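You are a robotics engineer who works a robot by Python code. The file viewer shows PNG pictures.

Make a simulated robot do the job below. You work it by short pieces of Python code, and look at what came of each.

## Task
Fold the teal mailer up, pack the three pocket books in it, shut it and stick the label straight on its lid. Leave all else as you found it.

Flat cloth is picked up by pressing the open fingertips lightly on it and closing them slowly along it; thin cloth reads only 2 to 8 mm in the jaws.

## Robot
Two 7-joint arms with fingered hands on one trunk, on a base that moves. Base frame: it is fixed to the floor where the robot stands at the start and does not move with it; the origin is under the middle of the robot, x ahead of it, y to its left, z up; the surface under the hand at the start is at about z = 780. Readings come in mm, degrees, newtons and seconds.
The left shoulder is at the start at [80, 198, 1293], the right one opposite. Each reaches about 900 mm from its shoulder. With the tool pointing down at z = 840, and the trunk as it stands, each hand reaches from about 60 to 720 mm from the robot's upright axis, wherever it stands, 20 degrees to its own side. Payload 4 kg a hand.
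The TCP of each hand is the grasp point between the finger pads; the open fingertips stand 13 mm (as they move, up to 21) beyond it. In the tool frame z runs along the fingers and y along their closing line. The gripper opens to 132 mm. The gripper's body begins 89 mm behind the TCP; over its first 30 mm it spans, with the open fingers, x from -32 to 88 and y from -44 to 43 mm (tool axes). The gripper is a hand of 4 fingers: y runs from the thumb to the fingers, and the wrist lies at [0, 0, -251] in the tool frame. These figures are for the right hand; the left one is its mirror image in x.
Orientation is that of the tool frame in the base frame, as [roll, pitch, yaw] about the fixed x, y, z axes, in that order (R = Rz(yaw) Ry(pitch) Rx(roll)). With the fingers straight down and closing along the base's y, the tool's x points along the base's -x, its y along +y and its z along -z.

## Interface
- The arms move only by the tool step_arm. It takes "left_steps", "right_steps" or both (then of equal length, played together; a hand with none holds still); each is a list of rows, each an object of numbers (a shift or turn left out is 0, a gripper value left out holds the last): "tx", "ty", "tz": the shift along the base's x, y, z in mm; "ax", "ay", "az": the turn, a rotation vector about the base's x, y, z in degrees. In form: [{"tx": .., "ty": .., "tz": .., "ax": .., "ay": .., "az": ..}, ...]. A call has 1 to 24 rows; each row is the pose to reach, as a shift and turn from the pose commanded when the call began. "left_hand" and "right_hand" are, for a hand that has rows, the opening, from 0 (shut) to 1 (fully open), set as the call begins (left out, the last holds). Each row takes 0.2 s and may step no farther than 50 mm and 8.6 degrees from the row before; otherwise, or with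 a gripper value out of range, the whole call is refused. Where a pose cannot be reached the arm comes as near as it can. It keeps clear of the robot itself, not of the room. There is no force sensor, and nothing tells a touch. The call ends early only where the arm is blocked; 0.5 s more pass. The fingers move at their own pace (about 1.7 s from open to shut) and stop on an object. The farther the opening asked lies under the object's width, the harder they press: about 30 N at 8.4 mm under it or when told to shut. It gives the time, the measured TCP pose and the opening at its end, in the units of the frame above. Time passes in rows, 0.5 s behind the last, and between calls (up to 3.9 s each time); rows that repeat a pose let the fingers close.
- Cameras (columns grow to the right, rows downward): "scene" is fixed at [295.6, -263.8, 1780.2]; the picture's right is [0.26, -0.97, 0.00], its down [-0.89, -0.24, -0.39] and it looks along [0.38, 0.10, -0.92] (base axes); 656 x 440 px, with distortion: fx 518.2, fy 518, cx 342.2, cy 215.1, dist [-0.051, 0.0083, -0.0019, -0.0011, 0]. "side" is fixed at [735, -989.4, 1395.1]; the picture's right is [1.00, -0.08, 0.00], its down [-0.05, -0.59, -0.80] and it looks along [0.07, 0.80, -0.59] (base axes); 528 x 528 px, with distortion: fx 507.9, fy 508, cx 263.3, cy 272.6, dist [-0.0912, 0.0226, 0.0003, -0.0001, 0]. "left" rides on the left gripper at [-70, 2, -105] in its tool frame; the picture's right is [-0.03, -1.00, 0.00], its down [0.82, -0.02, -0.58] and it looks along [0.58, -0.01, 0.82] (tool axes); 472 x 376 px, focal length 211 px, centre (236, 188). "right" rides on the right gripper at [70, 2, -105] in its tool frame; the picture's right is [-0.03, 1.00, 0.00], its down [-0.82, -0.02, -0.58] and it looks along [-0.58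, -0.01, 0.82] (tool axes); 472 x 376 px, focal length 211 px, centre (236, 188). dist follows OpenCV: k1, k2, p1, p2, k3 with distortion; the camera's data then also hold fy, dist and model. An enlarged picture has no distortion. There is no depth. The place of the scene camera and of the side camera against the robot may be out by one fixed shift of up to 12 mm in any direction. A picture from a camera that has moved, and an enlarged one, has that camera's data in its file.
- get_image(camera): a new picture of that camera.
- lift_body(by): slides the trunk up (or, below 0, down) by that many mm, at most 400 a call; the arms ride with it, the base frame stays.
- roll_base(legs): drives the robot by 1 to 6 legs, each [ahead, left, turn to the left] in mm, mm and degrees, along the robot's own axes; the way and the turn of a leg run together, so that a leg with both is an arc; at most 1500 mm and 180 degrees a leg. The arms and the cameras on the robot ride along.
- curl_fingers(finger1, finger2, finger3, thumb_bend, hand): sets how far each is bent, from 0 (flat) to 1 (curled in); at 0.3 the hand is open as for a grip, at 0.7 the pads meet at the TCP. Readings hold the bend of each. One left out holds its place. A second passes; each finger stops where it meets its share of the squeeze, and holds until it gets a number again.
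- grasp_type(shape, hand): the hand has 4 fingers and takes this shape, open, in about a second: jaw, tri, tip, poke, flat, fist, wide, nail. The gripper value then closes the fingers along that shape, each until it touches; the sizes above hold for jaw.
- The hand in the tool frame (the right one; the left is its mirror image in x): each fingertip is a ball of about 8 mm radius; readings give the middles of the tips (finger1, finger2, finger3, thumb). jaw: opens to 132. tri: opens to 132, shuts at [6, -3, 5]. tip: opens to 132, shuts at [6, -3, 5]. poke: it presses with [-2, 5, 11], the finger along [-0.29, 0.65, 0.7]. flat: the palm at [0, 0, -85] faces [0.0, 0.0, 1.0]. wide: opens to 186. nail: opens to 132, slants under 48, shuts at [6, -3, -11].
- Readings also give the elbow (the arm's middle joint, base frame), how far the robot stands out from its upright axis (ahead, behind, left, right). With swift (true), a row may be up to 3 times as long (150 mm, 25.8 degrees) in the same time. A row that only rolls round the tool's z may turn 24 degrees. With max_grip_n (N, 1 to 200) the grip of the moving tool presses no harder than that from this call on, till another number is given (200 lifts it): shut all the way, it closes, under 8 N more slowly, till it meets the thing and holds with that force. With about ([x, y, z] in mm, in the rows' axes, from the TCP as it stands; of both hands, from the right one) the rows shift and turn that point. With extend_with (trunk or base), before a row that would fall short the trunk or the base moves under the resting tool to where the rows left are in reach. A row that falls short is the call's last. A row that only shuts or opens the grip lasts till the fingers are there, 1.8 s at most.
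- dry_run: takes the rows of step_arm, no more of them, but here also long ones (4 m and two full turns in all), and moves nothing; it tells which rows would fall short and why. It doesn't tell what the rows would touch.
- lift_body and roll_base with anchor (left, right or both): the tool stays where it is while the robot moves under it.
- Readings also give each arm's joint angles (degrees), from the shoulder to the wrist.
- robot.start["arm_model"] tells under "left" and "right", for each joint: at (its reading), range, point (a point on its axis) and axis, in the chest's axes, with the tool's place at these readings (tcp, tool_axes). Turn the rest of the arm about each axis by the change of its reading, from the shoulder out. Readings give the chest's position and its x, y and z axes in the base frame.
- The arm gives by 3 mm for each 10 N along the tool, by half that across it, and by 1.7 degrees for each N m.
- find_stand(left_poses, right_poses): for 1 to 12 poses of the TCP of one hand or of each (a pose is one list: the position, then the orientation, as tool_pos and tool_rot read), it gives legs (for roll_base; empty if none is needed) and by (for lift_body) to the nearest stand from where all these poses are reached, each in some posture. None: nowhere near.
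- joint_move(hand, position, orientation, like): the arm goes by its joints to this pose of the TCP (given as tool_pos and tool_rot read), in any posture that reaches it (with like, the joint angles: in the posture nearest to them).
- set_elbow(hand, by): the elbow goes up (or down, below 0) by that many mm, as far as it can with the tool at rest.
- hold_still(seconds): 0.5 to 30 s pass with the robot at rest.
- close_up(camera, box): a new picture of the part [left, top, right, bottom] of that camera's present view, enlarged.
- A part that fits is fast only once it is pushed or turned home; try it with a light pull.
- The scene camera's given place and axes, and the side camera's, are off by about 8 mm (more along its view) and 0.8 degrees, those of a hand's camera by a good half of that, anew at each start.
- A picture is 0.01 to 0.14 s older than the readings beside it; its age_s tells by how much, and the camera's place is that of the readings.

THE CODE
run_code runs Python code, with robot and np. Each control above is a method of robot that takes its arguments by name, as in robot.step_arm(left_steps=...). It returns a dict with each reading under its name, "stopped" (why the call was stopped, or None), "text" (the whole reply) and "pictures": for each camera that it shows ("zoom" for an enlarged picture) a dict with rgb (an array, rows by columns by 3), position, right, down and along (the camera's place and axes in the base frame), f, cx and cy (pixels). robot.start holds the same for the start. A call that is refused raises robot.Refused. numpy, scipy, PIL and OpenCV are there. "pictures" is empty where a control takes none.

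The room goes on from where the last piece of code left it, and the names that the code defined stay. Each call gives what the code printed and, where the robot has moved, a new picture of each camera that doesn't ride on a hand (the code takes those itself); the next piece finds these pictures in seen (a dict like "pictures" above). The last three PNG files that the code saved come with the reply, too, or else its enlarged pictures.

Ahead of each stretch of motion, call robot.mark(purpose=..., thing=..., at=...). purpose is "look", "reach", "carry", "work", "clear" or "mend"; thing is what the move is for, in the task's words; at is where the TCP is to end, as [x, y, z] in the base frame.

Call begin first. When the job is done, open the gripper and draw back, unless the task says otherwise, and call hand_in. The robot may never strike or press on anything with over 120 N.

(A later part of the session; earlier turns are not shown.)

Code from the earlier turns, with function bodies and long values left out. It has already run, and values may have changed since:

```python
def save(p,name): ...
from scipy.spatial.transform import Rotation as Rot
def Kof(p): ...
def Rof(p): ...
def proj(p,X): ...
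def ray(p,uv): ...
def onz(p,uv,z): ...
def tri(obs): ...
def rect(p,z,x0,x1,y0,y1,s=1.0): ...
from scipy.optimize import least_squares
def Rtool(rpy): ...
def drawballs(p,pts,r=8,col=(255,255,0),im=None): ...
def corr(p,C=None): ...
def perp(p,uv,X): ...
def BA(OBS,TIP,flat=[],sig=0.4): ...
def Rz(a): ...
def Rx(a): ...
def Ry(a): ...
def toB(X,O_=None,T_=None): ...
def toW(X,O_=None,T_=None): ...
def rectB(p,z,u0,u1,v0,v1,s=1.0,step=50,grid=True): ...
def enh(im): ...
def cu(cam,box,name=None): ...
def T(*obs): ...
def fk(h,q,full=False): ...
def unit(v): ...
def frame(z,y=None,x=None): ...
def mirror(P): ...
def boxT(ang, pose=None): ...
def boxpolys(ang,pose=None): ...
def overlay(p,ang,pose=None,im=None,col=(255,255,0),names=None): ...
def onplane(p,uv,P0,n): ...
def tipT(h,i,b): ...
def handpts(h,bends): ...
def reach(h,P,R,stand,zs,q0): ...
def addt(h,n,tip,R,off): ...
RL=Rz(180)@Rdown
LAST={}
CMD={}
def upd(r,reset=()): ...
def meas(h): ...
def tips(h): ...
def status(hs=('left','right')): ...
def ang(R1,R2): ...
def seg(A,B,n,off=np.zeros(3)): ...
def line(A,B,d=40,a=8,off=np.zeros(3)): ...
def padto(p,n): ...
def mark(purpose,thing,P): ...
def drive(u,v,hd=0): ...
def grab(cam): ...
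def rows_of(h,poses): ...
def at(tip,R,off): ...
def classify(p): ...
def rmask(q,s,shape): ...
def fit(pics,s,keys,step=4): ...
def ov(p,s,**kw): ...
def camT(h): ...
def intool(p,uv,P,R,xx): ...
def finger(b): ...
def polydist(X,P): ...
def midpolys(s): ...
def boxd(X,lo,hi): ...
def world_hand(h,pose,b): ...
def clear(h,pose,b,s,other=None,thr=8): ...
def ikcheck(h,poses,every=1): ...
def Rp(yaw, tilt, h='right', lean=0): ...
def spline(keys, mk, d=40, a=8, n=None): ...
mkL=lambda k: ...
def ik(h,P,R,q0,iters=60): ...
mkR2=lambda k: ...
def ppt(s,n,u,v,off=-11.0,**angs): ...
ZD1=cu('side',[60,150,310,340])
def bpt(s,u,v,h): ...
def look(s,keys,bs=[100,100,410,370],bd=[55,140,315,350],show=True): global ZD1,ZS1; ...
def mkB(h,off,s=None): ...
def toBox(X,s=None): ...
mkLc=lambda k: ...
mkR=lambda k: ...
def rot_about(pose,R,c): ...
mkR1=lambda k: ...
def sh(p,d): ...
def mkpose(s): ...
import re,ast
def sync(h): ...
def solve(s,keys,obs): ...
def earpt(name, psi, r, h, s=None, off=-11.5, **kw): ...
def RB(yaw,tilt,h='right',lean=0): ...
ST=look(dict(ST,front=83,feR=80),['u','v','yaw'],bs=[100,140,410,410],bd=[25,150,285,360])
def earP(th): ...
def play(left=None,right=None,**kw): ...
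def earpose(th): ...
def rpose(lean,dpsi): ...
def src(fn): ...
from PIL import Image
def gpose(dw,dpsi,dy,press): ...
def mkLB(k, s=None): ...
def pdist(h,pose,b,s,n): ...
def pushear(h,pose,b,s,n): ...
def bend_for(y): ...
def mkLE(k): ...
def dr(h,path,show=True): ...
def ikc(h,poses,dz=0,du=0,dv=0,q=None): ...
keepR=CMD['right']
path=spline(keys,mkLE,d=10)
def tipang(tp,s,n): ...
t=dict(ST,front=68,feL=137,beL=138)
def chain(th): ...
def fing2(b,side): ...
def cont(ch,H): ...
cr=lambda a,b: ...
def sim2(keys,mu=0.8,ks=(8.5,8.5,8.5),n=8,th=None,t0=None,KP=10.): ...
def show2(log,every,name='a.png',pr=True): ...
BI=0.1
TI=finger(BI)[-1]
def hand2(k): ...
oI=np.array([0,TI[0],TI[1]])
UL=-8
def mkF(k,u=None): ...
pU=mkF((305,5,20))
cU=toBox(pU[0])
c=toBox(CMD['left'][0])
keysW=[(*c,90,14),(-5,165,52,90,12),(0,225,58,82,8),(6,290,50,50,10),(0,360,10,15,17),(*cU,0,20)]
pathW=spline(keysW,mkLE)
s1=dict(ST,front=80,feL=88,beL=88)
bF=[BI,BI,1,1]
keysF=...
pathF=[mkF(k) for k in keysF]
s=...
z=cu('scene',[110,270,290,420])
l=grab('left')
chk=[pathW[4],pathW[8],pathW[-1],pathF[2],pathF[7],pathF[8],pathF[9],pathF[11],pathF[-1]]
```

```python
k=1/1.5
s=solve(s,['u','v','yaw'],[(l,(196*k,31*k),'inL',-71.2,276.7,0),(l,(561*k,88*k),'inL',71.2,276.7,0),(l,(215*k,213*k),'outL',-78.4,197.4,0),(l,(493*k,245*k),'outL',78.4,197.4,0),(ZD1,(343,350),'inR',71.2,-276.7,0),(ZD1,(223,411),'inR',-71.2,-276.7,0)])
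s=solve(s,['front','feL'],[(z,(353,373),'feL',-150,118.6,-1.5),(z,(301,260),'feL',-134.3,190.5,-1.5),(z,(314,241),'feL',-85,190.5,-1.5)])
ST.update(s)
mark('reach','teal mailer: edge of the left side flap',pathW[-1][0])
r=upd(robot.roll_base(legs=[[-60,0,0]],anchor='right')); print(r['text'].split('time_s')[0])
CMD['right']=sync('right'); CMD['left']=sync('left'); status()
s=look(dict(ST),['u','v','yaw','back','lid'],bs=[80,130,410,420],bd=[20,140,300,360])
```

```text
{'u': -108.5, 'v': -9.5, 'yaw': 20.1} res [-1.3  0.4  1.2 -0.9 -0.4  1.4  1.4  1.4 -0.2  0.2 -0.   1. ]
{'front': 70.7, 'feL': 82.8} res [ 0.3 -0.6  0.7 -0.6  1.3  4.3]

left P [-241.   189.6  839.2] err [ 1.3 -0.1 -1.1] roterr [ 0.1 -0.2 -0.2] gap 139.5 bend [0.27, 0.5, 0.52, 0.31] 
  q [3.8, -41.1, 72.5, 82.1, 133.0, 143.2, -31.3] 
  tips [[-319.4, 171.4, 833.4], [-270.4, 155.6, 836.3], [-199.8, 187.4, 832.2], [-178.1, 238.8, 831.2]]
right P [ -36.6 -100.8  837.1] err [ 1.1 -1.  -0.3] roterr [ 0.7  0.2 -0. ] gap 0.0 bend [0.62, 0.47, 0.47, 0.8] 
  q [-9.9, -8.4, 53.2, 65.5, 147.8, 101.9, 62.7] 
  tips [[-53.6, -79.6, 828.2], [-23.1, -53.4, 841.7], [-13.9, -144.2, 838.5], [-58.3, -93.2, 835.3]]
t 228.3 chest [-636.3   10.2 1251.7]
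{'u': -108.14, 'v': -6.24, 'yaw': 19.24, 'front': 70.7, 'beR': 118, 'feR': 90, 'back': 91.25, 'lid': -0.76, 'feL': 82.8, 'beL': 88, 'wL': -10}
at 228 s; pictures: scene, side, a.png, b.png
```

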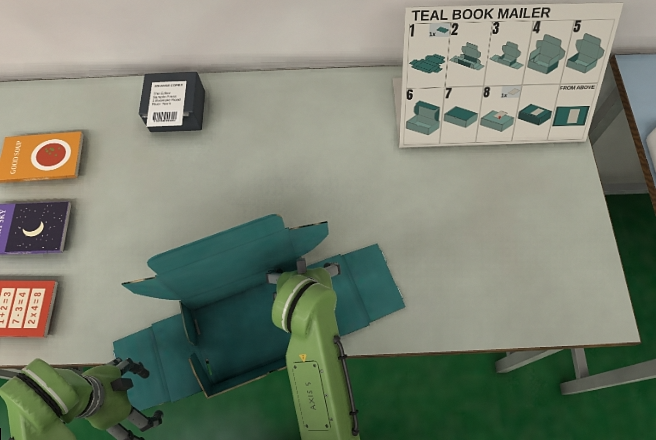

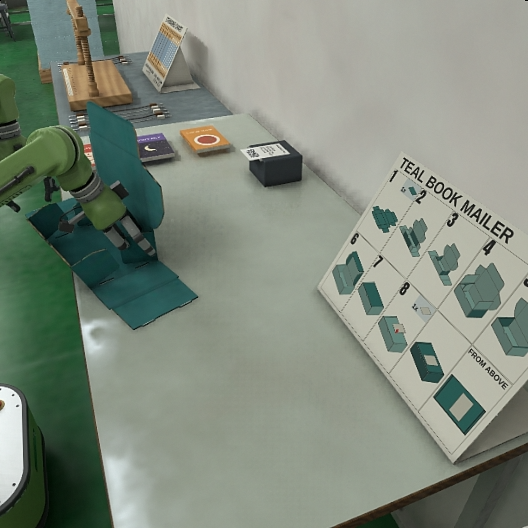

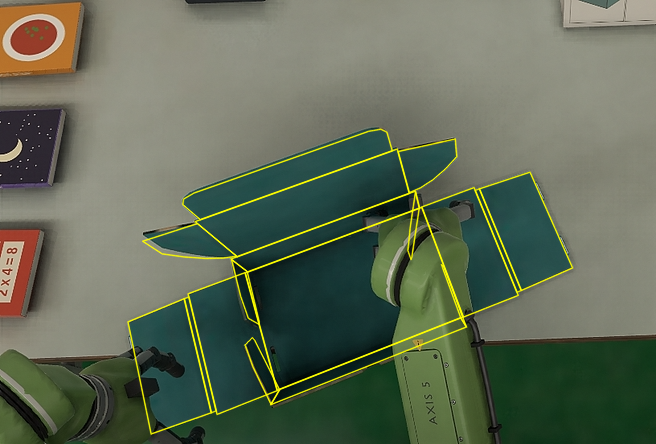

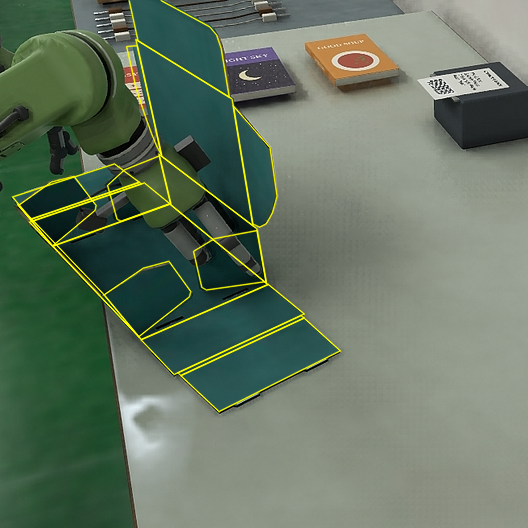

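```python
c=toBox(CMD['left'][0]); Rr=Rz(ST['yaw']).T@CMD['left'][1]; print(c)
k0=least_squares(lambda x:Rot.from_matrix(mkLE((*c,*x))[1].T@CMD['left'][1]).as_rotvec(),[82,8]).x; print(k0)
pU=mkF((305,5,20)); cU=toBox(pU[0])
keysW=[(*c,*k0),(-14,272,54,66,9),(0,320,42,38,13),(-2,365,8,13,18),(*cU,0,20)]
pathW=spline(keysW,mkLE)
for p in pathW: print(toBox(p[0]).round(0),clear('left',p,[.27,.5,.52,.31],ST,thr=12))
ikcheck('left',pathW,2)
pR=(np.array([keepR[0][0]+1,keepR[0][1]-0.5,825.5]),CMD['right'][1])
play(left=pathW,right=seg(CMD['right'],pR,3))
upd(robot.curl_fingers(hand='left',finger1=BI,finger2=BI,finger3=1.0,thumb_bend=1.0)); status()
l=grab('left'); Image.fromarray(np.hstack([l['rgb'],ov(l,ST)])).resize((1416,564)).save('c.png')
```

```text
[-57.15 232.98  57.28]
[84.53  9.16]
[-34. 250.  56.] []
[-18. 266.  55.] []
[-10. 281.  53.] []
[ -5. 294.  50.] []
[ -1. 307.  47.] []
[ -0. 320.  42.] []
[ -0. 333.  35.] []
[ -1. 347.  26.] []
[ -2. 361.  13.] []
[ -4. 375.  -6.] []
[ -8. 390. -34.] []
  0 [  8. -39.  75.  76. 134. 142. -26.] 0.0 0.0 elbow [-534.  211. 1006.]
  2 [ 14. -35.  75.  70. 135. 141. -16.] 0.0 0.0 elbow [-518.  217. 1009.]
  4 [ 20. -33.  74.  69. 138. 141.  -6.] 0.0 0.0 elbow [-514.  223. 1007.]
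  6 [ 26. -31.  71.  68. 141. 140.   4.] 0.0 0.0 elbow [-515.  229. 1002.]
  8 [ 33. -27.  63.  70. 144. 140.  14.] 0.0 0.0 elbow [-515.  235.  988.]
  10 [ 39. -16.  40.  79. 146. 140.  22.] 0.0 0.0 elbow [-516.  242.  951.]
left P [-251.7  354.1  749.2] err [-1.5 -0.3 -0.2] roterr [-0.   0.1 -0.1] gap 58.9 bend [0.11, 0.26, 0.83, 0.88] 
  q [39.5, -18.2, 43.8, 76.9, 147.0, 138.4, 22.9] 
  tips [[-239.0, 267.3, 786.9], [-209.1, 290.1, 775.3], [-231.4, 351.0, 764.6], [-265.0, 335.3, 775.5]]
right P [-39.7 -98.1 833. ] err [0.2 1.5 7.5] roterr [ 1.3 -0.   0.2] gap 0.0 bend [0.62, 0.47, 0.47, 0.8] 
  q [-9.6, -8.8, 52.7, 66.1, 149.0, 100.9, 63.0] 
  tips [[-56.7, -76.9, 824.3], [-26.1, -50.9, 838.5], [-16.8, -141.5, 834.0], [-61.3, -90.6, 831.2]]
t 232.3 chest [-636.8   10.5 1251.7]
at 232 s; pictures: scene, side, c.png
```

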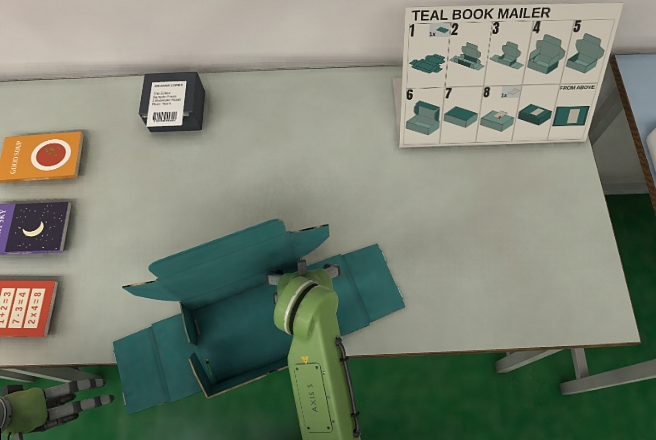

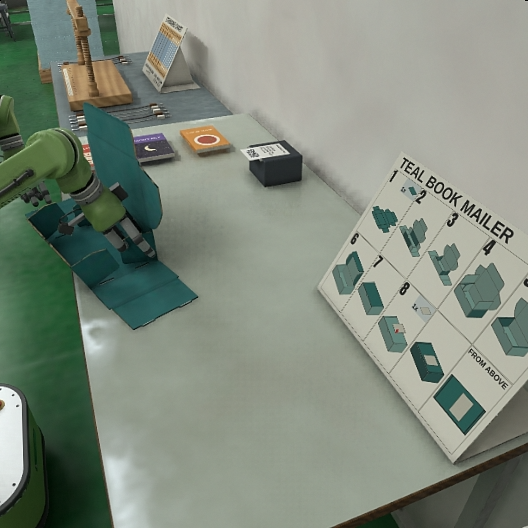

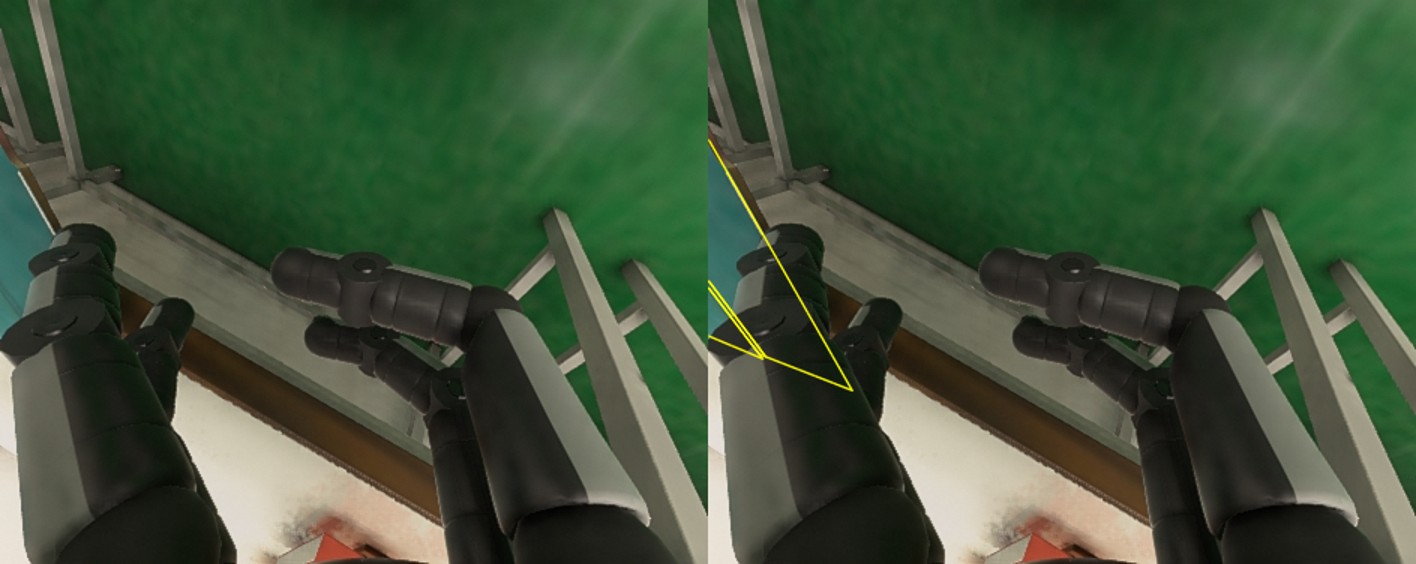

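```python
def tipsnow(h):
    r=robot.dry_run(**{h+'_steps':[dict(tx=0)]}); m=re.search(h+r' fingertips at the last pose.*?: (\[\[.*?\]\])',r['text']); return toB(np.array(ast.literal_eval(m.group(1))))
tn=tipsnow('left'); print(toBox(tn).round(0)); print(((tn-CMD['left'][0])@CMD['left'][1]).round(0))
assert abs(toBox(tn)[:2,1]-305).max()<5
def mkFk(k): return mkF(k[1:])
kk=[(0,)+k for k in keysF[:8]]
path=spline(kk,mkFk,d=20)
print(len(path))
mark('work','teal mailer: raise the left side wall',path[-1][0])
play(left=path); status()
t=dict(ST,outL=39,strL=13,inL=11)
z=cu('scene',[90,270,290,430]); zd=cu('side',[0,160,130,290]); l=grab('left')
Image.fromarray(np.vstack([z['rgb'],ov(z,t)])).save('a.png'); Image.fromarray(np.hstack([zd['rgb'],ov(zd,t)])).save('b.png'); Image.fromarray(np.hstack([l['rgb'],ov(l,t)])).resize((1416,564)).save('c.png')
```

```text
[[-27. 304.   4.]
 [ 10. 316.  -8.]
 [ 10. 380. -18.]
 [-27. 377.  -6.]]
[[-19.  94.  -6.]
 [ 18.  79.   1.]
 [ 18.  15. -11.]
 [-19.  22. -21.]]
Traceback (most recent call last):
  File "code117", line 5, in <module>
    assert abs(toBox(tn)[:2,1]-305).max()<5
           ^^^^^^^^^^^^^^^^^^^^^^^^^^^^^^^^
AssertionError
at 232 s; pictures: scene, side
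```

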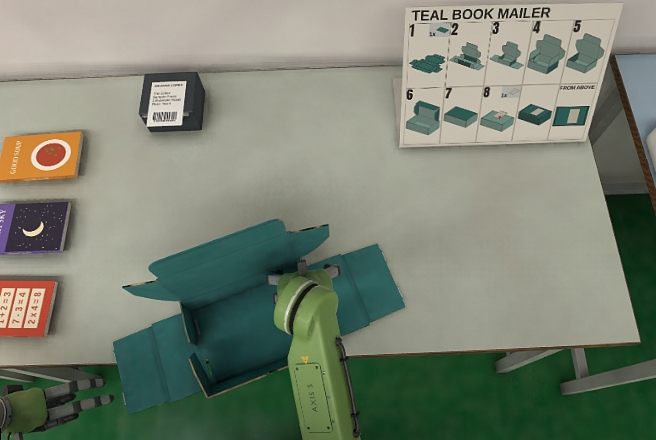

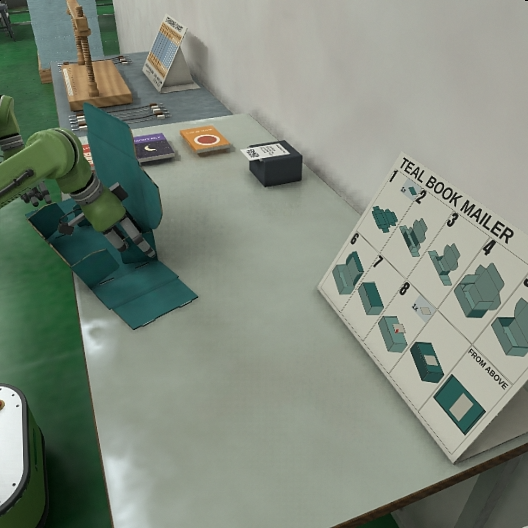

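```python
def mkFk(k): return mkF(k[1:])
kk=[(0,)+k for k in keysF[:3]]
path=spline(kk,mkFk,d=25)
mark('reach','teal mailer: edge of the left side flap',path[-1][0])
play(left=path); status(); print(LAST['left_fingertips'])
```

```text
left P [-238.6  326.6  709.2] err [ 1.3  0.3 -1.2] roterr [ 0.4  0.  -0.2] gap 61.3 bend [0.11, 0.1, 0.95, 1.0] 
  q [34.5, -16.4, 36.1, 77.5, 154.3, 126.9, 33.5] 
  tips [[-226.1, 239.4, 746.3], [-191.4, 250.6, 747.3], [-218.4, 322.8, 747.2], [-252.8, 309.5, 758.1]]
right P [-39.6 -98.3 833. ] err [0.3 1.3 7.5] roterr [ 1.4 -0.   0.2] gap 0.0 bend [0.62, 0.47, 0.47, 0.8] 
  q [-9.6, -8.8, 52.7, 66.0, 149.0, 100.9, 63.0] 
  tips [[-56.7, -77.0, 824.3], [-26.1, -51.0, 838.6], [-16.7, -141.6, 833.9], [-61.3, -90.8, 831.2]]
t 233.4 chest [-636.7   10.3 1251.7]
[[-17.8, 93.7, -6.0], [18.6, 95.2, -6.5], [17.8, 22.6, -32.3], [-19.1, 27.0, -42.3]]
at 233 s; pictures: scene, side
```

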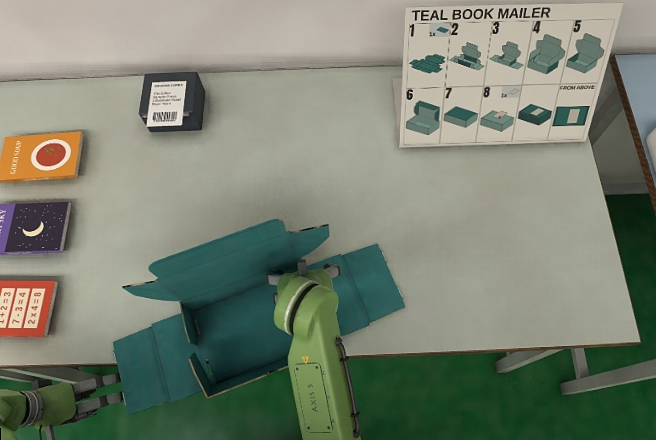

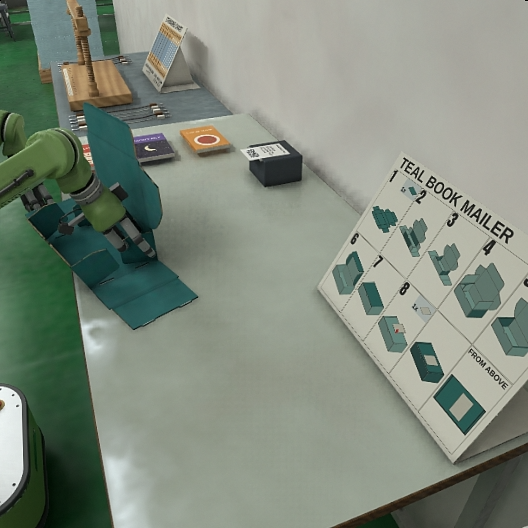

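```python
_B=[0,0.3,0.5,0.7,0.88]
BO=0.88
mark('work','teal mailer: raise the left side wall',mkF(keysF[7])[0])
upd(robot.curl_fingers(hand='left',finger3=BO,thumb_bend=BO))
kk=[(0,)+k for k in keysF[2:8]]
path=spline(kk,mkFk,d=20)
play(left=path); status(); print(LAST['left_fingertips']); print(toBox(tips('left')).round(0))
t=dict(ST,outL=39,strL=13,inL=11)
z=cu('scene',[90,270,290,430]); zd=cu('side',[0,160,130,290]); l=grab('left')
Image.fromarray(np.vstack([z['rgb'],ov(z,t)])).save('a.png'); Image.fromarray(np.hstack([zd['rgb'],ov(zd,t)])).save('b.png'); Image.fromarray(np.hstack([l['rgb'],ov(l,t)])).resize((1416,564)).save('c.png')
```

```text
left P [-217.9  266.2  825.6] err [ 0.4 -0.9 -0.8] roterr [ 0.5 -0.  -0.2] gap 63.2 bend [0.1, 0.1, 0.88, 0.92] 
  q [24.0, -23.8, 53.2, 84.7, 138.8, 150.9, 32.1] 
  tips [[-205.6, 178.5, 861.9], [-171.9, 190.5, 863.0], [-198.6, 264.5, 851.8], [-232.8, 250.7, 859.7]]
right P [-39.4 -98.1 832.8] err [0.4 1.5 7.3] roterr [ 1.3 -0.   0.1] gap 0.0 bend [0.63, 0.47, 0.47, 0.8] 
  q [-9.7, -8.8, 52.7, 66.0, 148.9, 101.0, 63.0] 
  tips [[-56.4, -76.8, 824.1], [-25.8, -50.7, 836.9], [-16.7, -141.6, 833.8], [-61.1, -90.5, 831.0]]
t 236.2 chest [-636.7   10.5 1251.7]
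[[-18.1, 93.8, -5.4], [17.6, 94.3, -6.2], [17.6, 16.4, -21.9], [-19.2, 20.3, -29.1]]
[[-27. 210.  79.]
 [  9. 210.  80.]
 [ 10. 288.  69.]
 [-27. 287.  77.]]
at 236 s; pictures: scene, side, a.png, b.png, c.png
```

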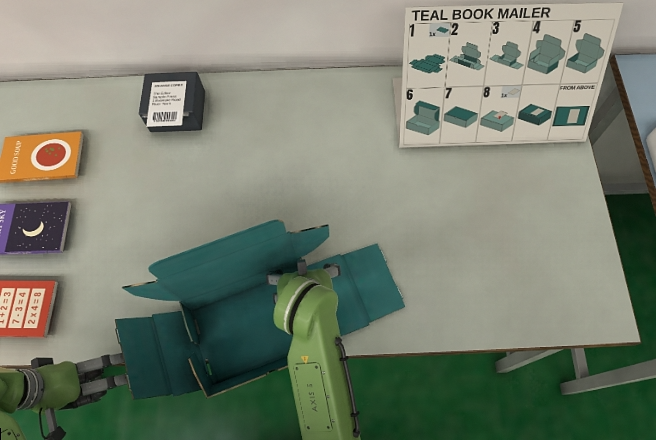

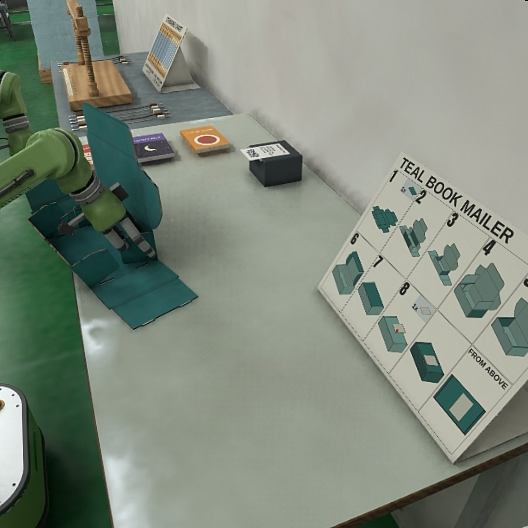

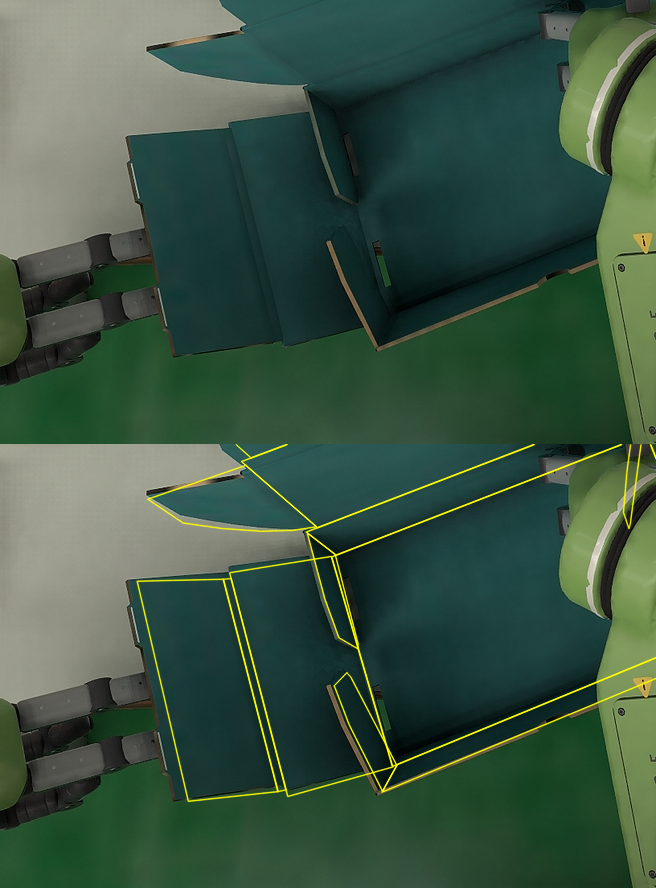

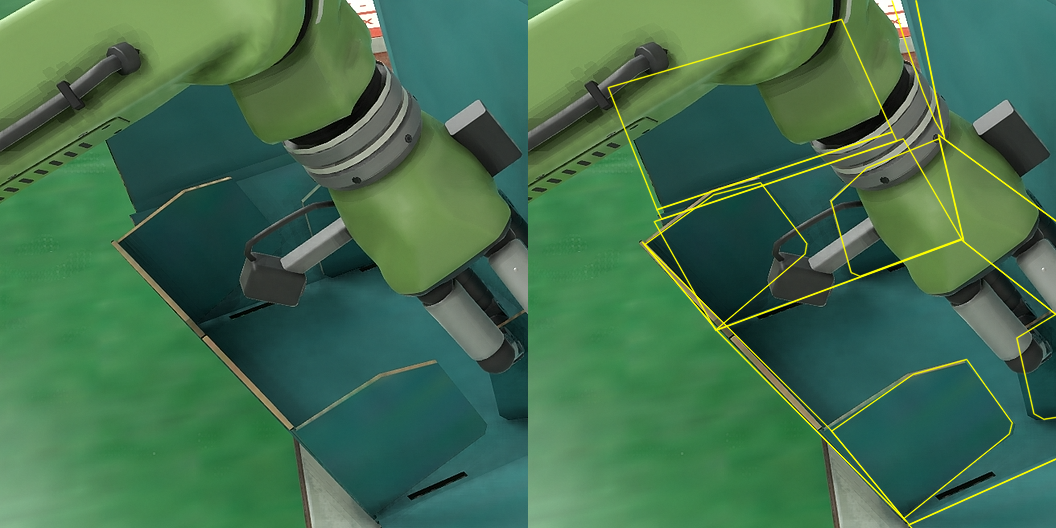

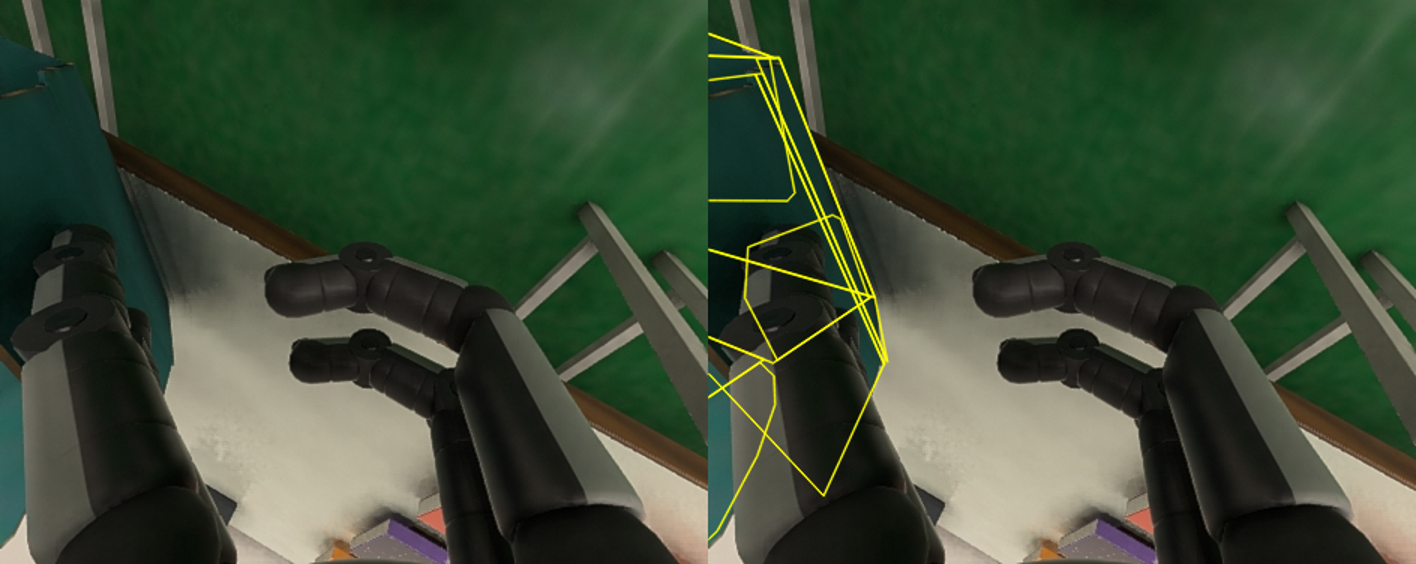

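```python
def solveF(s,side,obs):
    def f(x):
        t=dict(s); t.update({'out'+side:x[0],'str'+side:x[1],'in'+side:x[1]}); return np.concatenate([proj(corr(p),toW(ppt(t,n,u,v,o)))-np.array(uv) for p,uv,n,u,v,o in obs])
    r=least_squares(f,[s.get('out'+side,40),s.get('str'+side,10)]); print(r.x.round(1),'res',r.fun.round(1)); return dict(s,**{'out'+side:r.x[0],'str'+side:r.x[1],'in'+side:r.x[1]})
t=solveF(t,'L',[(z,(130,136),'inL',71.2,276.7,0),(z,(177,356),'inL',-71.2,276.7,0),(z,(230,122),'outL',78.4,197.4,0),(z,(284,345),'outL',-78.4,197.4,0),(zd,(130,214),'outL',-78.4,197.4,0)])
_fing2=fing2
def fing2(b,side):
    if side<0 and b>0.86:
        P,r=_fing2(0.88,side); w=np.clip((np.arange(len(P))-19)/(len(P)-20),0,1)[:,None]; return P+w*np.array([-2.7,-3.5]),r
    return _fing2(b,side)
base=[(262,-30,20,BI,BO),(260,0,20,BI,BO),(252,30,20,BI,BO),(236,58,20,BI,BO),(211,80,20,BI,BO)]
rest=[(182,100,20,BI,BO),(150,111,20,BI,BO),(122,112,20,BI,BO),(98,103,20,BI,BO),(79,88,20,BI,BO),(65,72,19,BI,BO),(57,54,16,BI,BO),(57,54,16,.3,BO),(57,54,16,.48,BO)]
for mu,ks in((0.4,(8.5,12,12)),(1.0,(8.5,12,12)),(0.7,(8.5,8.5,8.5))):
    print(mu,ks); log=sim2(base+rest,mu=mu,ks=ks,n=10); show2(log[30:],10,name='a.png' if mu==1.0 else None)
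```

```text
[43.8  5.9] res [ 0.4  3.3  4.1  3.6  2.7  2.5  7.3  3.9 -3.8  2.7]
0.4 (8.5, 12, 12)
[211.    80.    20.     0.1    0.88] [42.  8.  6.] [('iI', 37, 2.1, 47)] [-2.3  0.5] 0.35
[182.   100.    20.     0.1    0.88] [60.  8.  7.] [('iI', 34, 2.4, 47)] [-2.2  1.1] 0.54
[150.   111.    20.     0.1    0.88] [76. 10.  8.] [('iI', 31, 3.0, 47)] [-3.1  0.6] 0.51
[122.   112.    20.     0.1    0.88] [90. 11.  9.] [('iI', 29, 3.7, 47)] [-3.8 -0.3] 0.35
[ 98.   103.    20.     0.1    0.88] [90. 36. 24.] [('iI', 28, 10.0, 47)] [ -2.  -10.3] -2.05
[79.   88.   20.    0.1   0.88] [90. 59. 32.] [('iI', 37, 8.9, 47)] [-0.6 -8.9] -1.73
[65.   72.   19.    0.1   0.88] [89. 58. 51.] [('iI', 52, 6.4, 47)] [-0.4 -6.9] -1.28
[57.   54.   16.    0.1   0.88] [88. 63. 59.] [('oO', 51, 1.4, 47), ('iI', 66, 5.9, 47)] [-0.4 -6.1] -1.08
[57.   54.   16.    0.3   0.88] [87. 71. 71.] [('oO', 52, 10.1, 47), ('iI', 62, 7.8, 47)] [-2.3 -2.6] -0.23
[57.   54.   16.    0.48  0.88] [87. 84. 88.] [('oO', 52, 14.9, 47), ('iI', 50, 11.8, 47)] [-2.9 -3. ] -0.34
1.0 (8.5, 12, 12)
[211.    80.    20.     0.1    0.88] [42.  8.  7.] [('iI', 37, 2.4, 47)] [-3.4 -0.7] 0.05
[182.   100.    20.     0.1    0.88] [60.  8.  6.] [('iI', 34, 2.2, 47)] [-1.7  2. ] 0.76
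[150.   111.    20.     0.1    0.88] [76.  9.  8.] [('iI', 31, 2.8, 47)] [-2.9  1.9] 0.83
[122.   112.    20.     0.1    0.88] [90. 10.  8.] [('iI', 29, 3.3, 47)] [-3.9  1.5] 0.78
[ 98.   103.    20.     0.1    0.88] [90. 37. 23.] [('iI', 28, 9.4, 47)] [-4.5 -8.3] -1.35
[79.   88.   20.    0.1   0.88] [90. 60. 30.] [('iI', 37, 8.6, 47)] [-4.1 -8.7] -1.41
[65.   72.   19.    0.1   0.88] [90. 60. 49.] [('iI', 51, 6.3, 47)] [-2.5 -7.5] -1.26
[57.   54.   16.    0.1   0.88] [90. 64. 57.] [('iI', 63, 5.8, 47)] [-0.9 -7.4] -1.31
[57.   54.   16.    0.3   0.88] [87. 69. 73.] [('oO', 52, 14.5, 47), ('iI', 62, 8.0, 47)] [-3.9  0.6] 0.55
[57.   54.   16.    0.48  0.88] [86. 81. 91.] [('oO', 52, 17.8, 47), ('iI', 51, 12.1, 47)] [ -5.4 -11.1] -2.3
0.7 (8.5, 8.5, 8.5)
[211.    80.    20.     0.1    0.88] [39. 12. 11.] [('iI', 37, 2.6, 47)] [-3.1 -0.4] 0.13
[182.   100.    20.     0.1    0.88] [58. 11.  9.] [('iI', 34, 2.2, 47)] [-1.9  1.5] 0.63
[150.   111.    20.     0.1    0.88] [74. 13. 11.] [('iI', 31, 2.8, 47)] [-2.9  1.1] 0.61
[122.   112.    20.     0.1    0.88] [87. 15. 13.] [('iI', 29, 3.6, 47)] [-3.7 -0.5] 0.29
[ 98.   103.    20.     0.1    0.88] [90. 37. 24.] [('iI', 28, 6.8, 47)] [-2.4 -6.5] -1.16
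[79.   88.   20.    0.1   0.88] [90. 60. 31.] [('iI', 37, 6.2, 47)] [-1.6 -6.2] -1.12
[65.   72.   19.    0.1   0.88] [86. 60. 51.] [('iI', 57, 4.2, 47)] [-1.6 -4.9] -0.82
[57.   54.   16.    0.1   0.88] [88. 64. 58.] [('oO', 51, 1.7, 47), ('iI', 66, 4.1, 47)] [-2.  -4.8] -0.76
[57.   54.   16.    0.3   0.88] [87. 70. 72.] [('oO', 52, 11.0, 47), ('iI', 62, 5.6, 47)] [-4.5 -0.6] 0.25
[57.   54.   16.    0.48  0.88] [87. 83. 90.] [('oO', 52, 13.9, 47), ('iI', 50, 8.5, 47)] [-5.3 -6.4] -1.16
at 236 s; pictures: a.png
```

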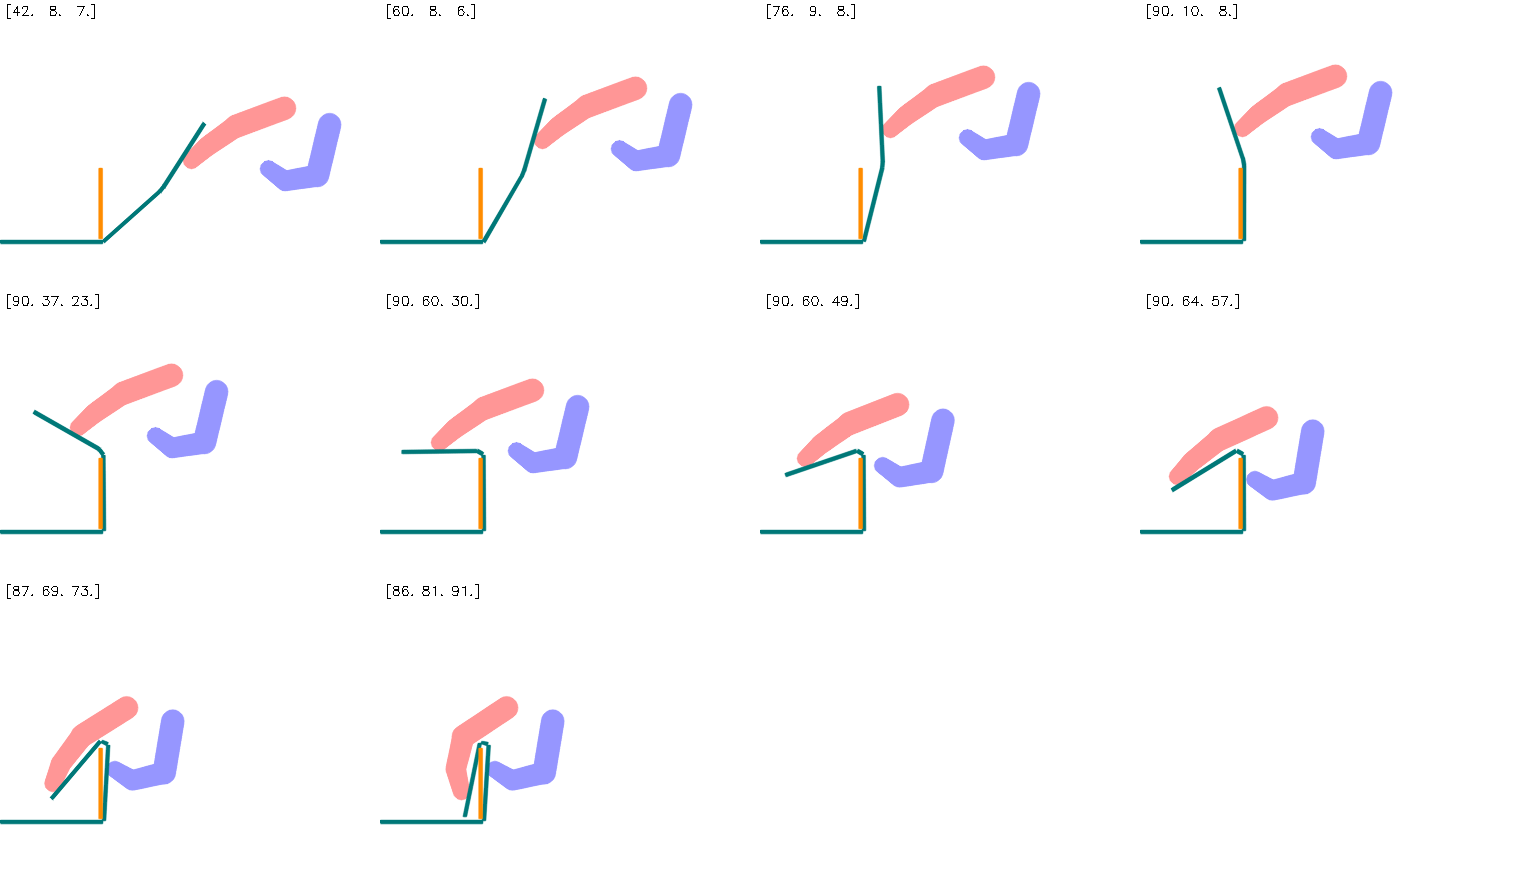

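```python
rest=[(183,102,20,BI,BO),(152,116,20,BI,BO),(122,120,20,BI,BO),(96,111,20,BI,BO),(77,94,20,BI,BO),(64,74,19,BI,BO),(57,55,16,BI,BO)]
for mu,ks in((0.4,(8.5,11,11)),(1.0,(8.5,12,12)),(1.0,(8.5,20,20))):
    print(mu,ks); log=sim2(base+rest,mu=mu,ks=ks,n=10); show2(log[30:],10,name=None)
kk=[(0,)+k[:3] for k in [keysF[7]]+rest]
path=spline(kk,mkFk,d=16); print(len(path))
oth=(meas('right'),[0.62,0.47,0.47,0.81])
for p in path[::2]+path[-1:]: print([c for c in clear('left',p,[BI,BI,BO,BO],dict(ST,outL=90,strL=90,inL=90),other=oth,thr=15) if c[0] not in('outL','strL','inL')],end=' ')
ikcheck('left',path,3); dr('left',path)
```

```text
0.4 (8.5, 11, 11)
[211.    80.    20.     0.1    0.88] [42.  8.  7.] [('iI', 37, 2.2, 47)] [-2.3  0.4] 0.34
[183.   102.    20.     0.1    0.88] [59.  9.  8.] [('iI', 36, 2.3, 47)] [-2.1  1.1] 0.55
[152.   116.    20.     0.1    0.88] [73. 11. 10.] [('iI', 37, 2.8, 47)] [-2.9  0.5] 0.48
[122.   120.    20.     0.1    0.88] [87. 13. 11.] [('iI', 37, 3.3, 47)] [-3.4 -0.2] 0.35
[ 96.   111.    20.     0.1    0.88] [90. 28. 24.] [('iI', 36, 7.1, 47)] [-3.1 -6.6] -1.09
[77.   94.   20.    0.1   0.88] [90. 55. 27.] [('iI', 41, 7.2, 47)] [-0.7 -7.1] -1.35
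[64.   74.   19.    0.1   0.88] [87. 58. 50.] [('iI', 56, 5.6, 47)] [-0.7 -6. ] -1.09
[57.   55.   16.    0.1   0.88] [88. 63. 58.] [('oO', 52, 1.8, 47), ('iI', 65, 5.4, 47)] [-0.9 -5.6] -0.96
1.0 (8.5, 12, 12)
[211.    80.    20.     0.1    0.88] [42.  8.  7.] [('iI', 37, 2.4, 47)] [-3.4 -0.7] 0.05
[183.   102.    20.     0.1    0.88] [59.  8.  7.] [('iI', 36, 2.1, 47)] [-1.7  1.9] 0.75
[152.   116.    20.     0.1    0.88] [74. 10.  8.] [('iI', 37, 2.6, 47)] [-2.7  1.8] 0.79
[122.   120.    20.     0.1    0.88] [88. 11. 10.] [('iI', 37, 3.0, 47)] [-3.6  1.3] 0.74
[ 96.   111.    20.     0.1    0.88] [90. 29. 23.] [('iI', 36, 7.5, 47)] [-4.6 -5.9] -0.78
[77.   94.   20.    0.1   0.88] [90. 56. 27.] [('iI', 41, 7.6, 47)] [-3.6 -7.2] -1.11
[64.   74.   19.    0.1   0.88] [90. 60. 46.] [('iI', 51, 6.4, 47)] [-1.7 -7.1] -1.23
[57.   55.   16.    0.1   0.88] [90. 64. 56.] [('iI', 63, 5.9, 47)] [-0.7 -7.2] -1.28
1.0 (8.5, 20, 20)
[211.    80.    20.     0.1    0.88] [44.  4.  4.] [('iI', 37, 2.2, 47)] [-3.1 -0.4] 0.13
[183.   102.    20.     0.1    0.88] [61.  5.  4.] [('iI', 36, 2.3, 47)] [-1.7  2. ] 0.77
[152.   116.    20.     0.1    0.88] [77.  6.  5.] [('iI', 37, 2.8, 47)] [-2.7  2. ] 0.85
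[122.   120.    20.     0.1    0.88] [90.  7.  6.] [('iI', 37, 3.3, 47)] [-3.7  1.1] 0.7
[ 96.   111.    20.     0.1    0.88] [91. 28. 23.] [('iI', 36, 12.5, 47)] [-8.1 -9.5] -1.17
[77.   94.   20.    0.1   0.88] [91. 55. 26.] [('iI', 41, 12.5, 47)] [ -6.4 -11.7] -1.77
[64.   74.   19.    0.1   0.88] [90. 60. 46.] [('iI', 51, 10.6, 47)] [ -3.  -11.9] -2.03
[57.   55.   16.    0.1   0.88] [90. 64. 56.] [('iI', 63, 9.7, 47)] [ -1.4 -12.1] -2.14
13
[] [] [] [] [] [('feL', 'tip3', 3.7), ('beL', 'tip2', 14.5)] [('feL', 'tip3', -7.1), ('beL', 'tip2', -1.1)] [('feL', 'tip3', -7.1), ('beL', 'tip2', -1.1)]   0 [ 22. -32.  69.  74. 145. 143.  39.] 0.0 0.0 elbow [-519.  223.  997.]
  3 [ 16. -32.  72.  74. 145. 144.  46.] 0.0 0.0 elbow [-513.  220. 1004.]
  6 [  8. -29.  69.  75. 145. 142.  55.] 0.0 0.0 elbow [-502.  216. 1001.]
  9 [  2. -19.  52.  83. 146. 140.  62.] 0.0 0.0 elbow [-491.  210.  972.]
  12 [ -3. -11.  38.  88. 143. 137.  67.] 0.0 0.0 elbow [-482.  204.  953.]
13 every row is in reach
at 236 s; pictures: scene, side
```

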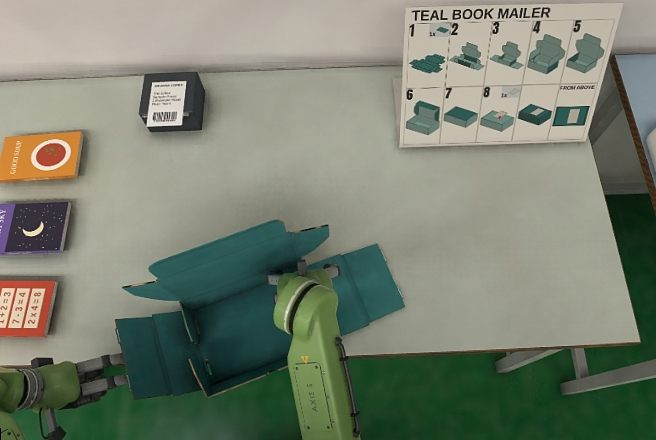

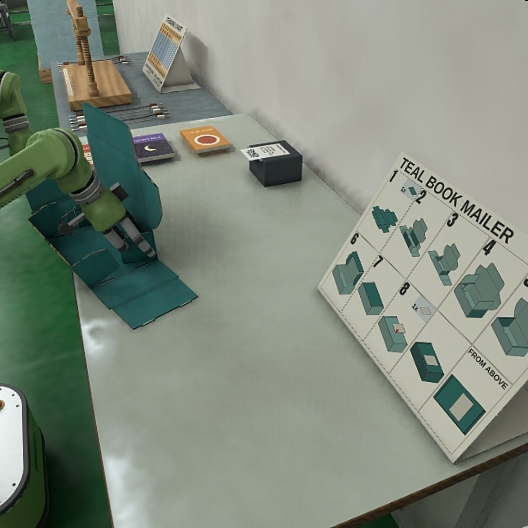

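```python
mark('work','teal mailer: roll the left side wall over the ears',path[-1][0])
print([toBox(p[0]+p[1]@oI).round(0) for p in path])
pathRest=path[10:]
play(left=path[:10]); status(); print(toBox(tips('left')).round(0))
t=dict(ST,outL=90,strL=42,inL=42,feL=90,beL=90,front=76)
z=cu('scene',[120,260,320,420]); zd=cu('side',[0,160,130,290]); l=grab('left')
Image.fromarray(np.vstack([z['rgb'],ov(z,t)])).save('a.png'); Image.fromarray(np.hstack([zd['rgb'],ov(zd,t)])).save('b.png'); Image.fromarray(np.hstack([l['rgb'],ov(l,t)])).resize((1416,564)).save('c.png')
```

```text
[array([ -8., 200.,  91.]), array([ -8., 187., 100.]), array([ -8., 174., 107.]), array([ -8., 160., 114.]), array([ -8., 146., 117.]), array([ -8., 131., 120.]), array([ -8., 116., 119.]), array([ -8., 101., 114.]), array([ -8.,  89., 106.]), array([-8., 78., 95.]), array([-8., 69., 83.]), array([-8., 62., 69.]), array([-8., 57., 55.])]
left P [-171.4  142.1  840.1] err [0.7 0.9 0.7] roterr [ 0.2 -0.  -0.3] gap 69.5 bend [0.0, 0.1, 0.88, 0.93] 
  q [2.2, -15.2, 44.6, 89.0, 143.0, 144.0, 59.0] 
  tips [[-157.1, 48.9, 888.7], [-125.6, 66.5, 877.9], [-152.2, 140.5, 866.3], [-185.5, 125.8, 872.8]]
right P [ -39.3 -100.   825.3] err [ 0.6 -0.4 -0.2] roterr [0.7 0.2 0.1] gap 0.0 bend [0.67, 0.46, 0.47, 0.8] 
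  q [-10.1, -9.2, 51.9, 66.0, 148.8, 99.7, 63.9] 
  tips [[-56.0, -86.2, 816.9], [-26.0, -51.5, 830.5], [-16.4, -144.8, 827.6], [-58.9, -93.0, 823.0]]
t 238.9 chest [-634.7    9.6 1253.3]
[[-26.  72. 106.]
 [ 10.  77.  95.]
 [ 10. 156.  83.]
 [-26. 154.  90.]]
at 239 s; pictures: scene, side, a.png, b.png, c.png
```

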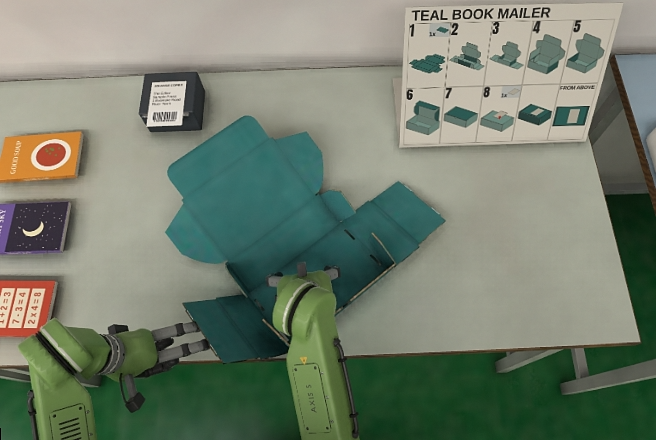

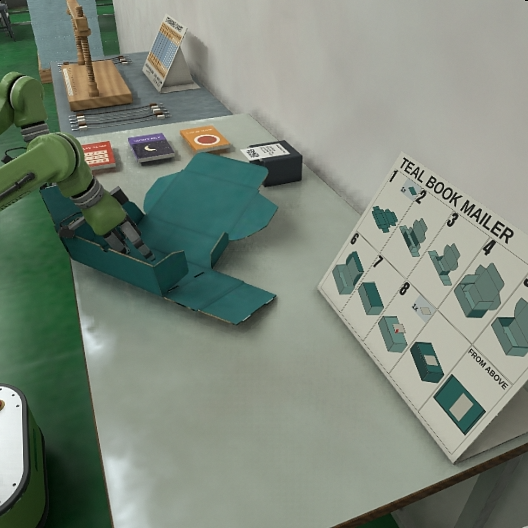

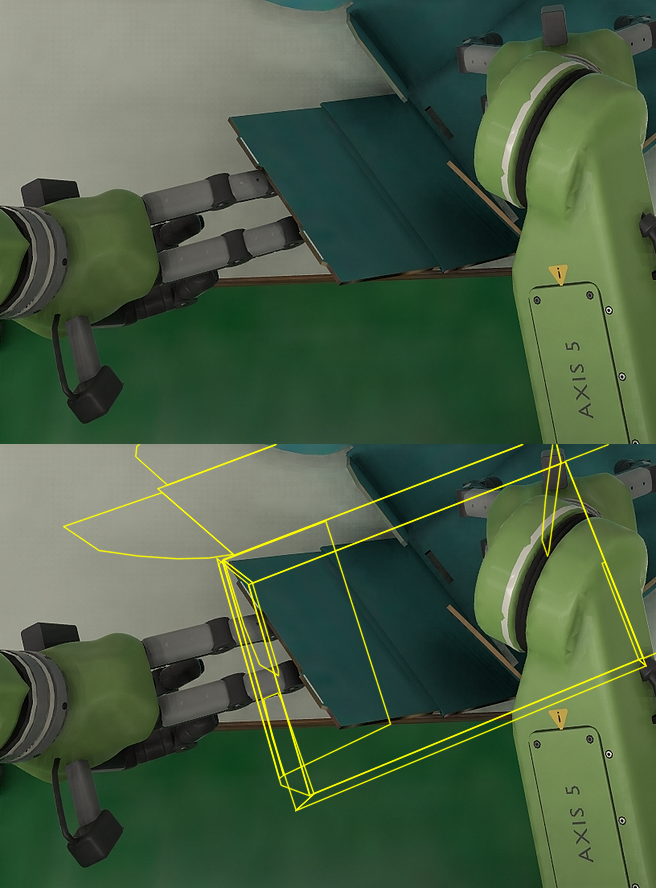

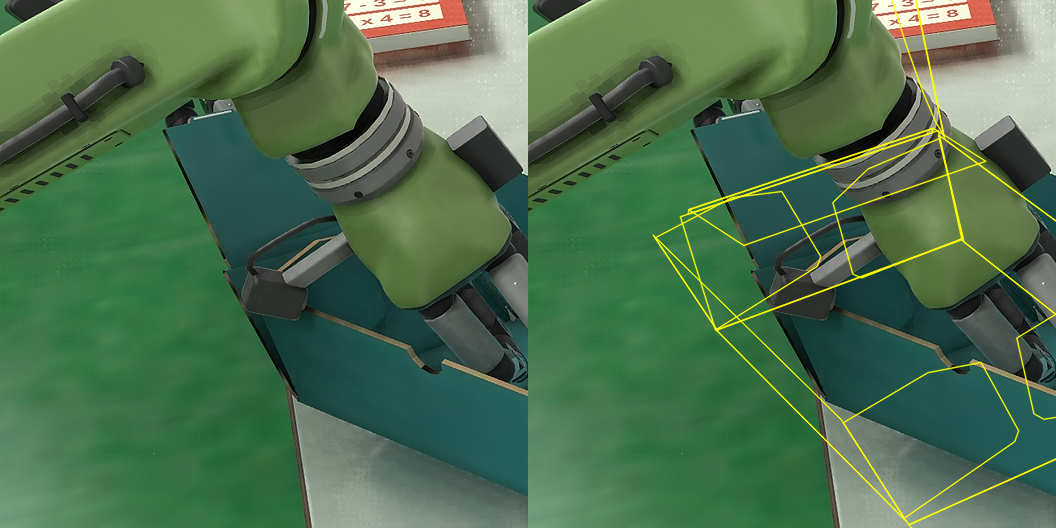

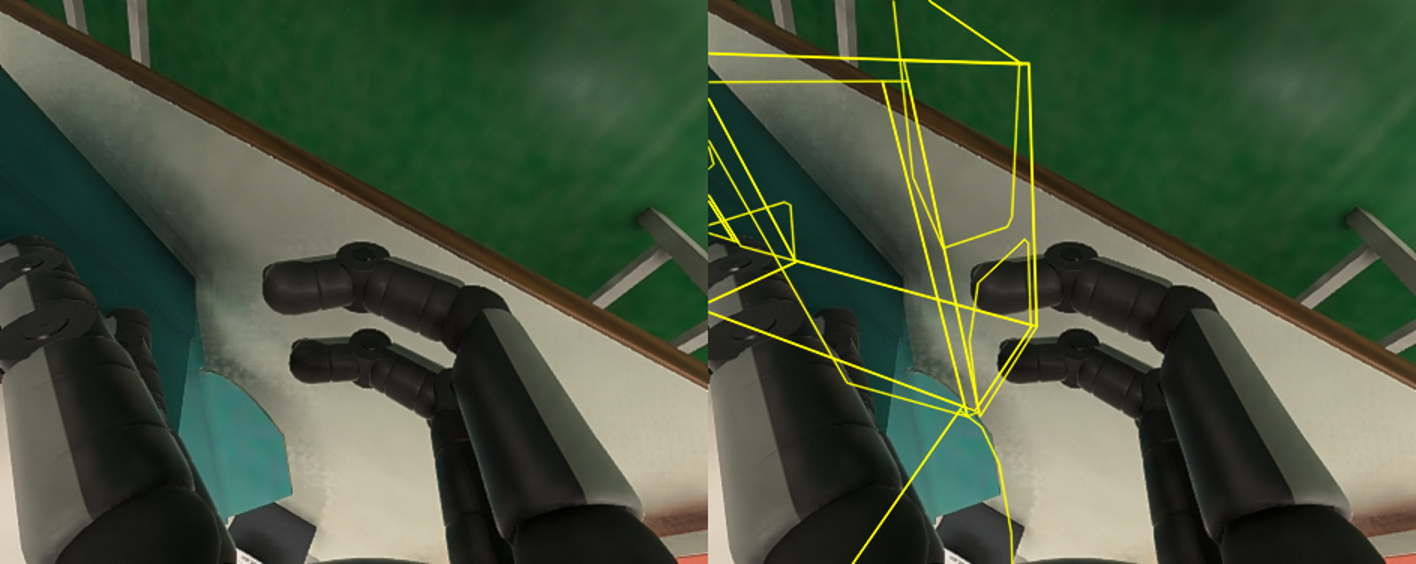

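```python
z=cu('scene',[150,100,460,380]); zd=cu('side',[20,140,300,350]); rr=grab('right')
Image.fromarray(z['rgb']).resize((z['rgb'].shape[1]*3//2,z['rgb'].shape[0]*3//2)).save('a.png'); Image.fromarray(zd['rgb']).resize((zd['rgb'].shape[1]*2,zd['rgb'].shape[0]*2)).save('b.png'); Image.fromarray(rr['rgb']).resize((944,752)).save('c.png')
print(z['rgb'].shape,zd['rgb'].shape)
```

```text
(444, 656, 3) (528, 528, 3)
at 239 s; pictures: a.png, b.png, c.png
```

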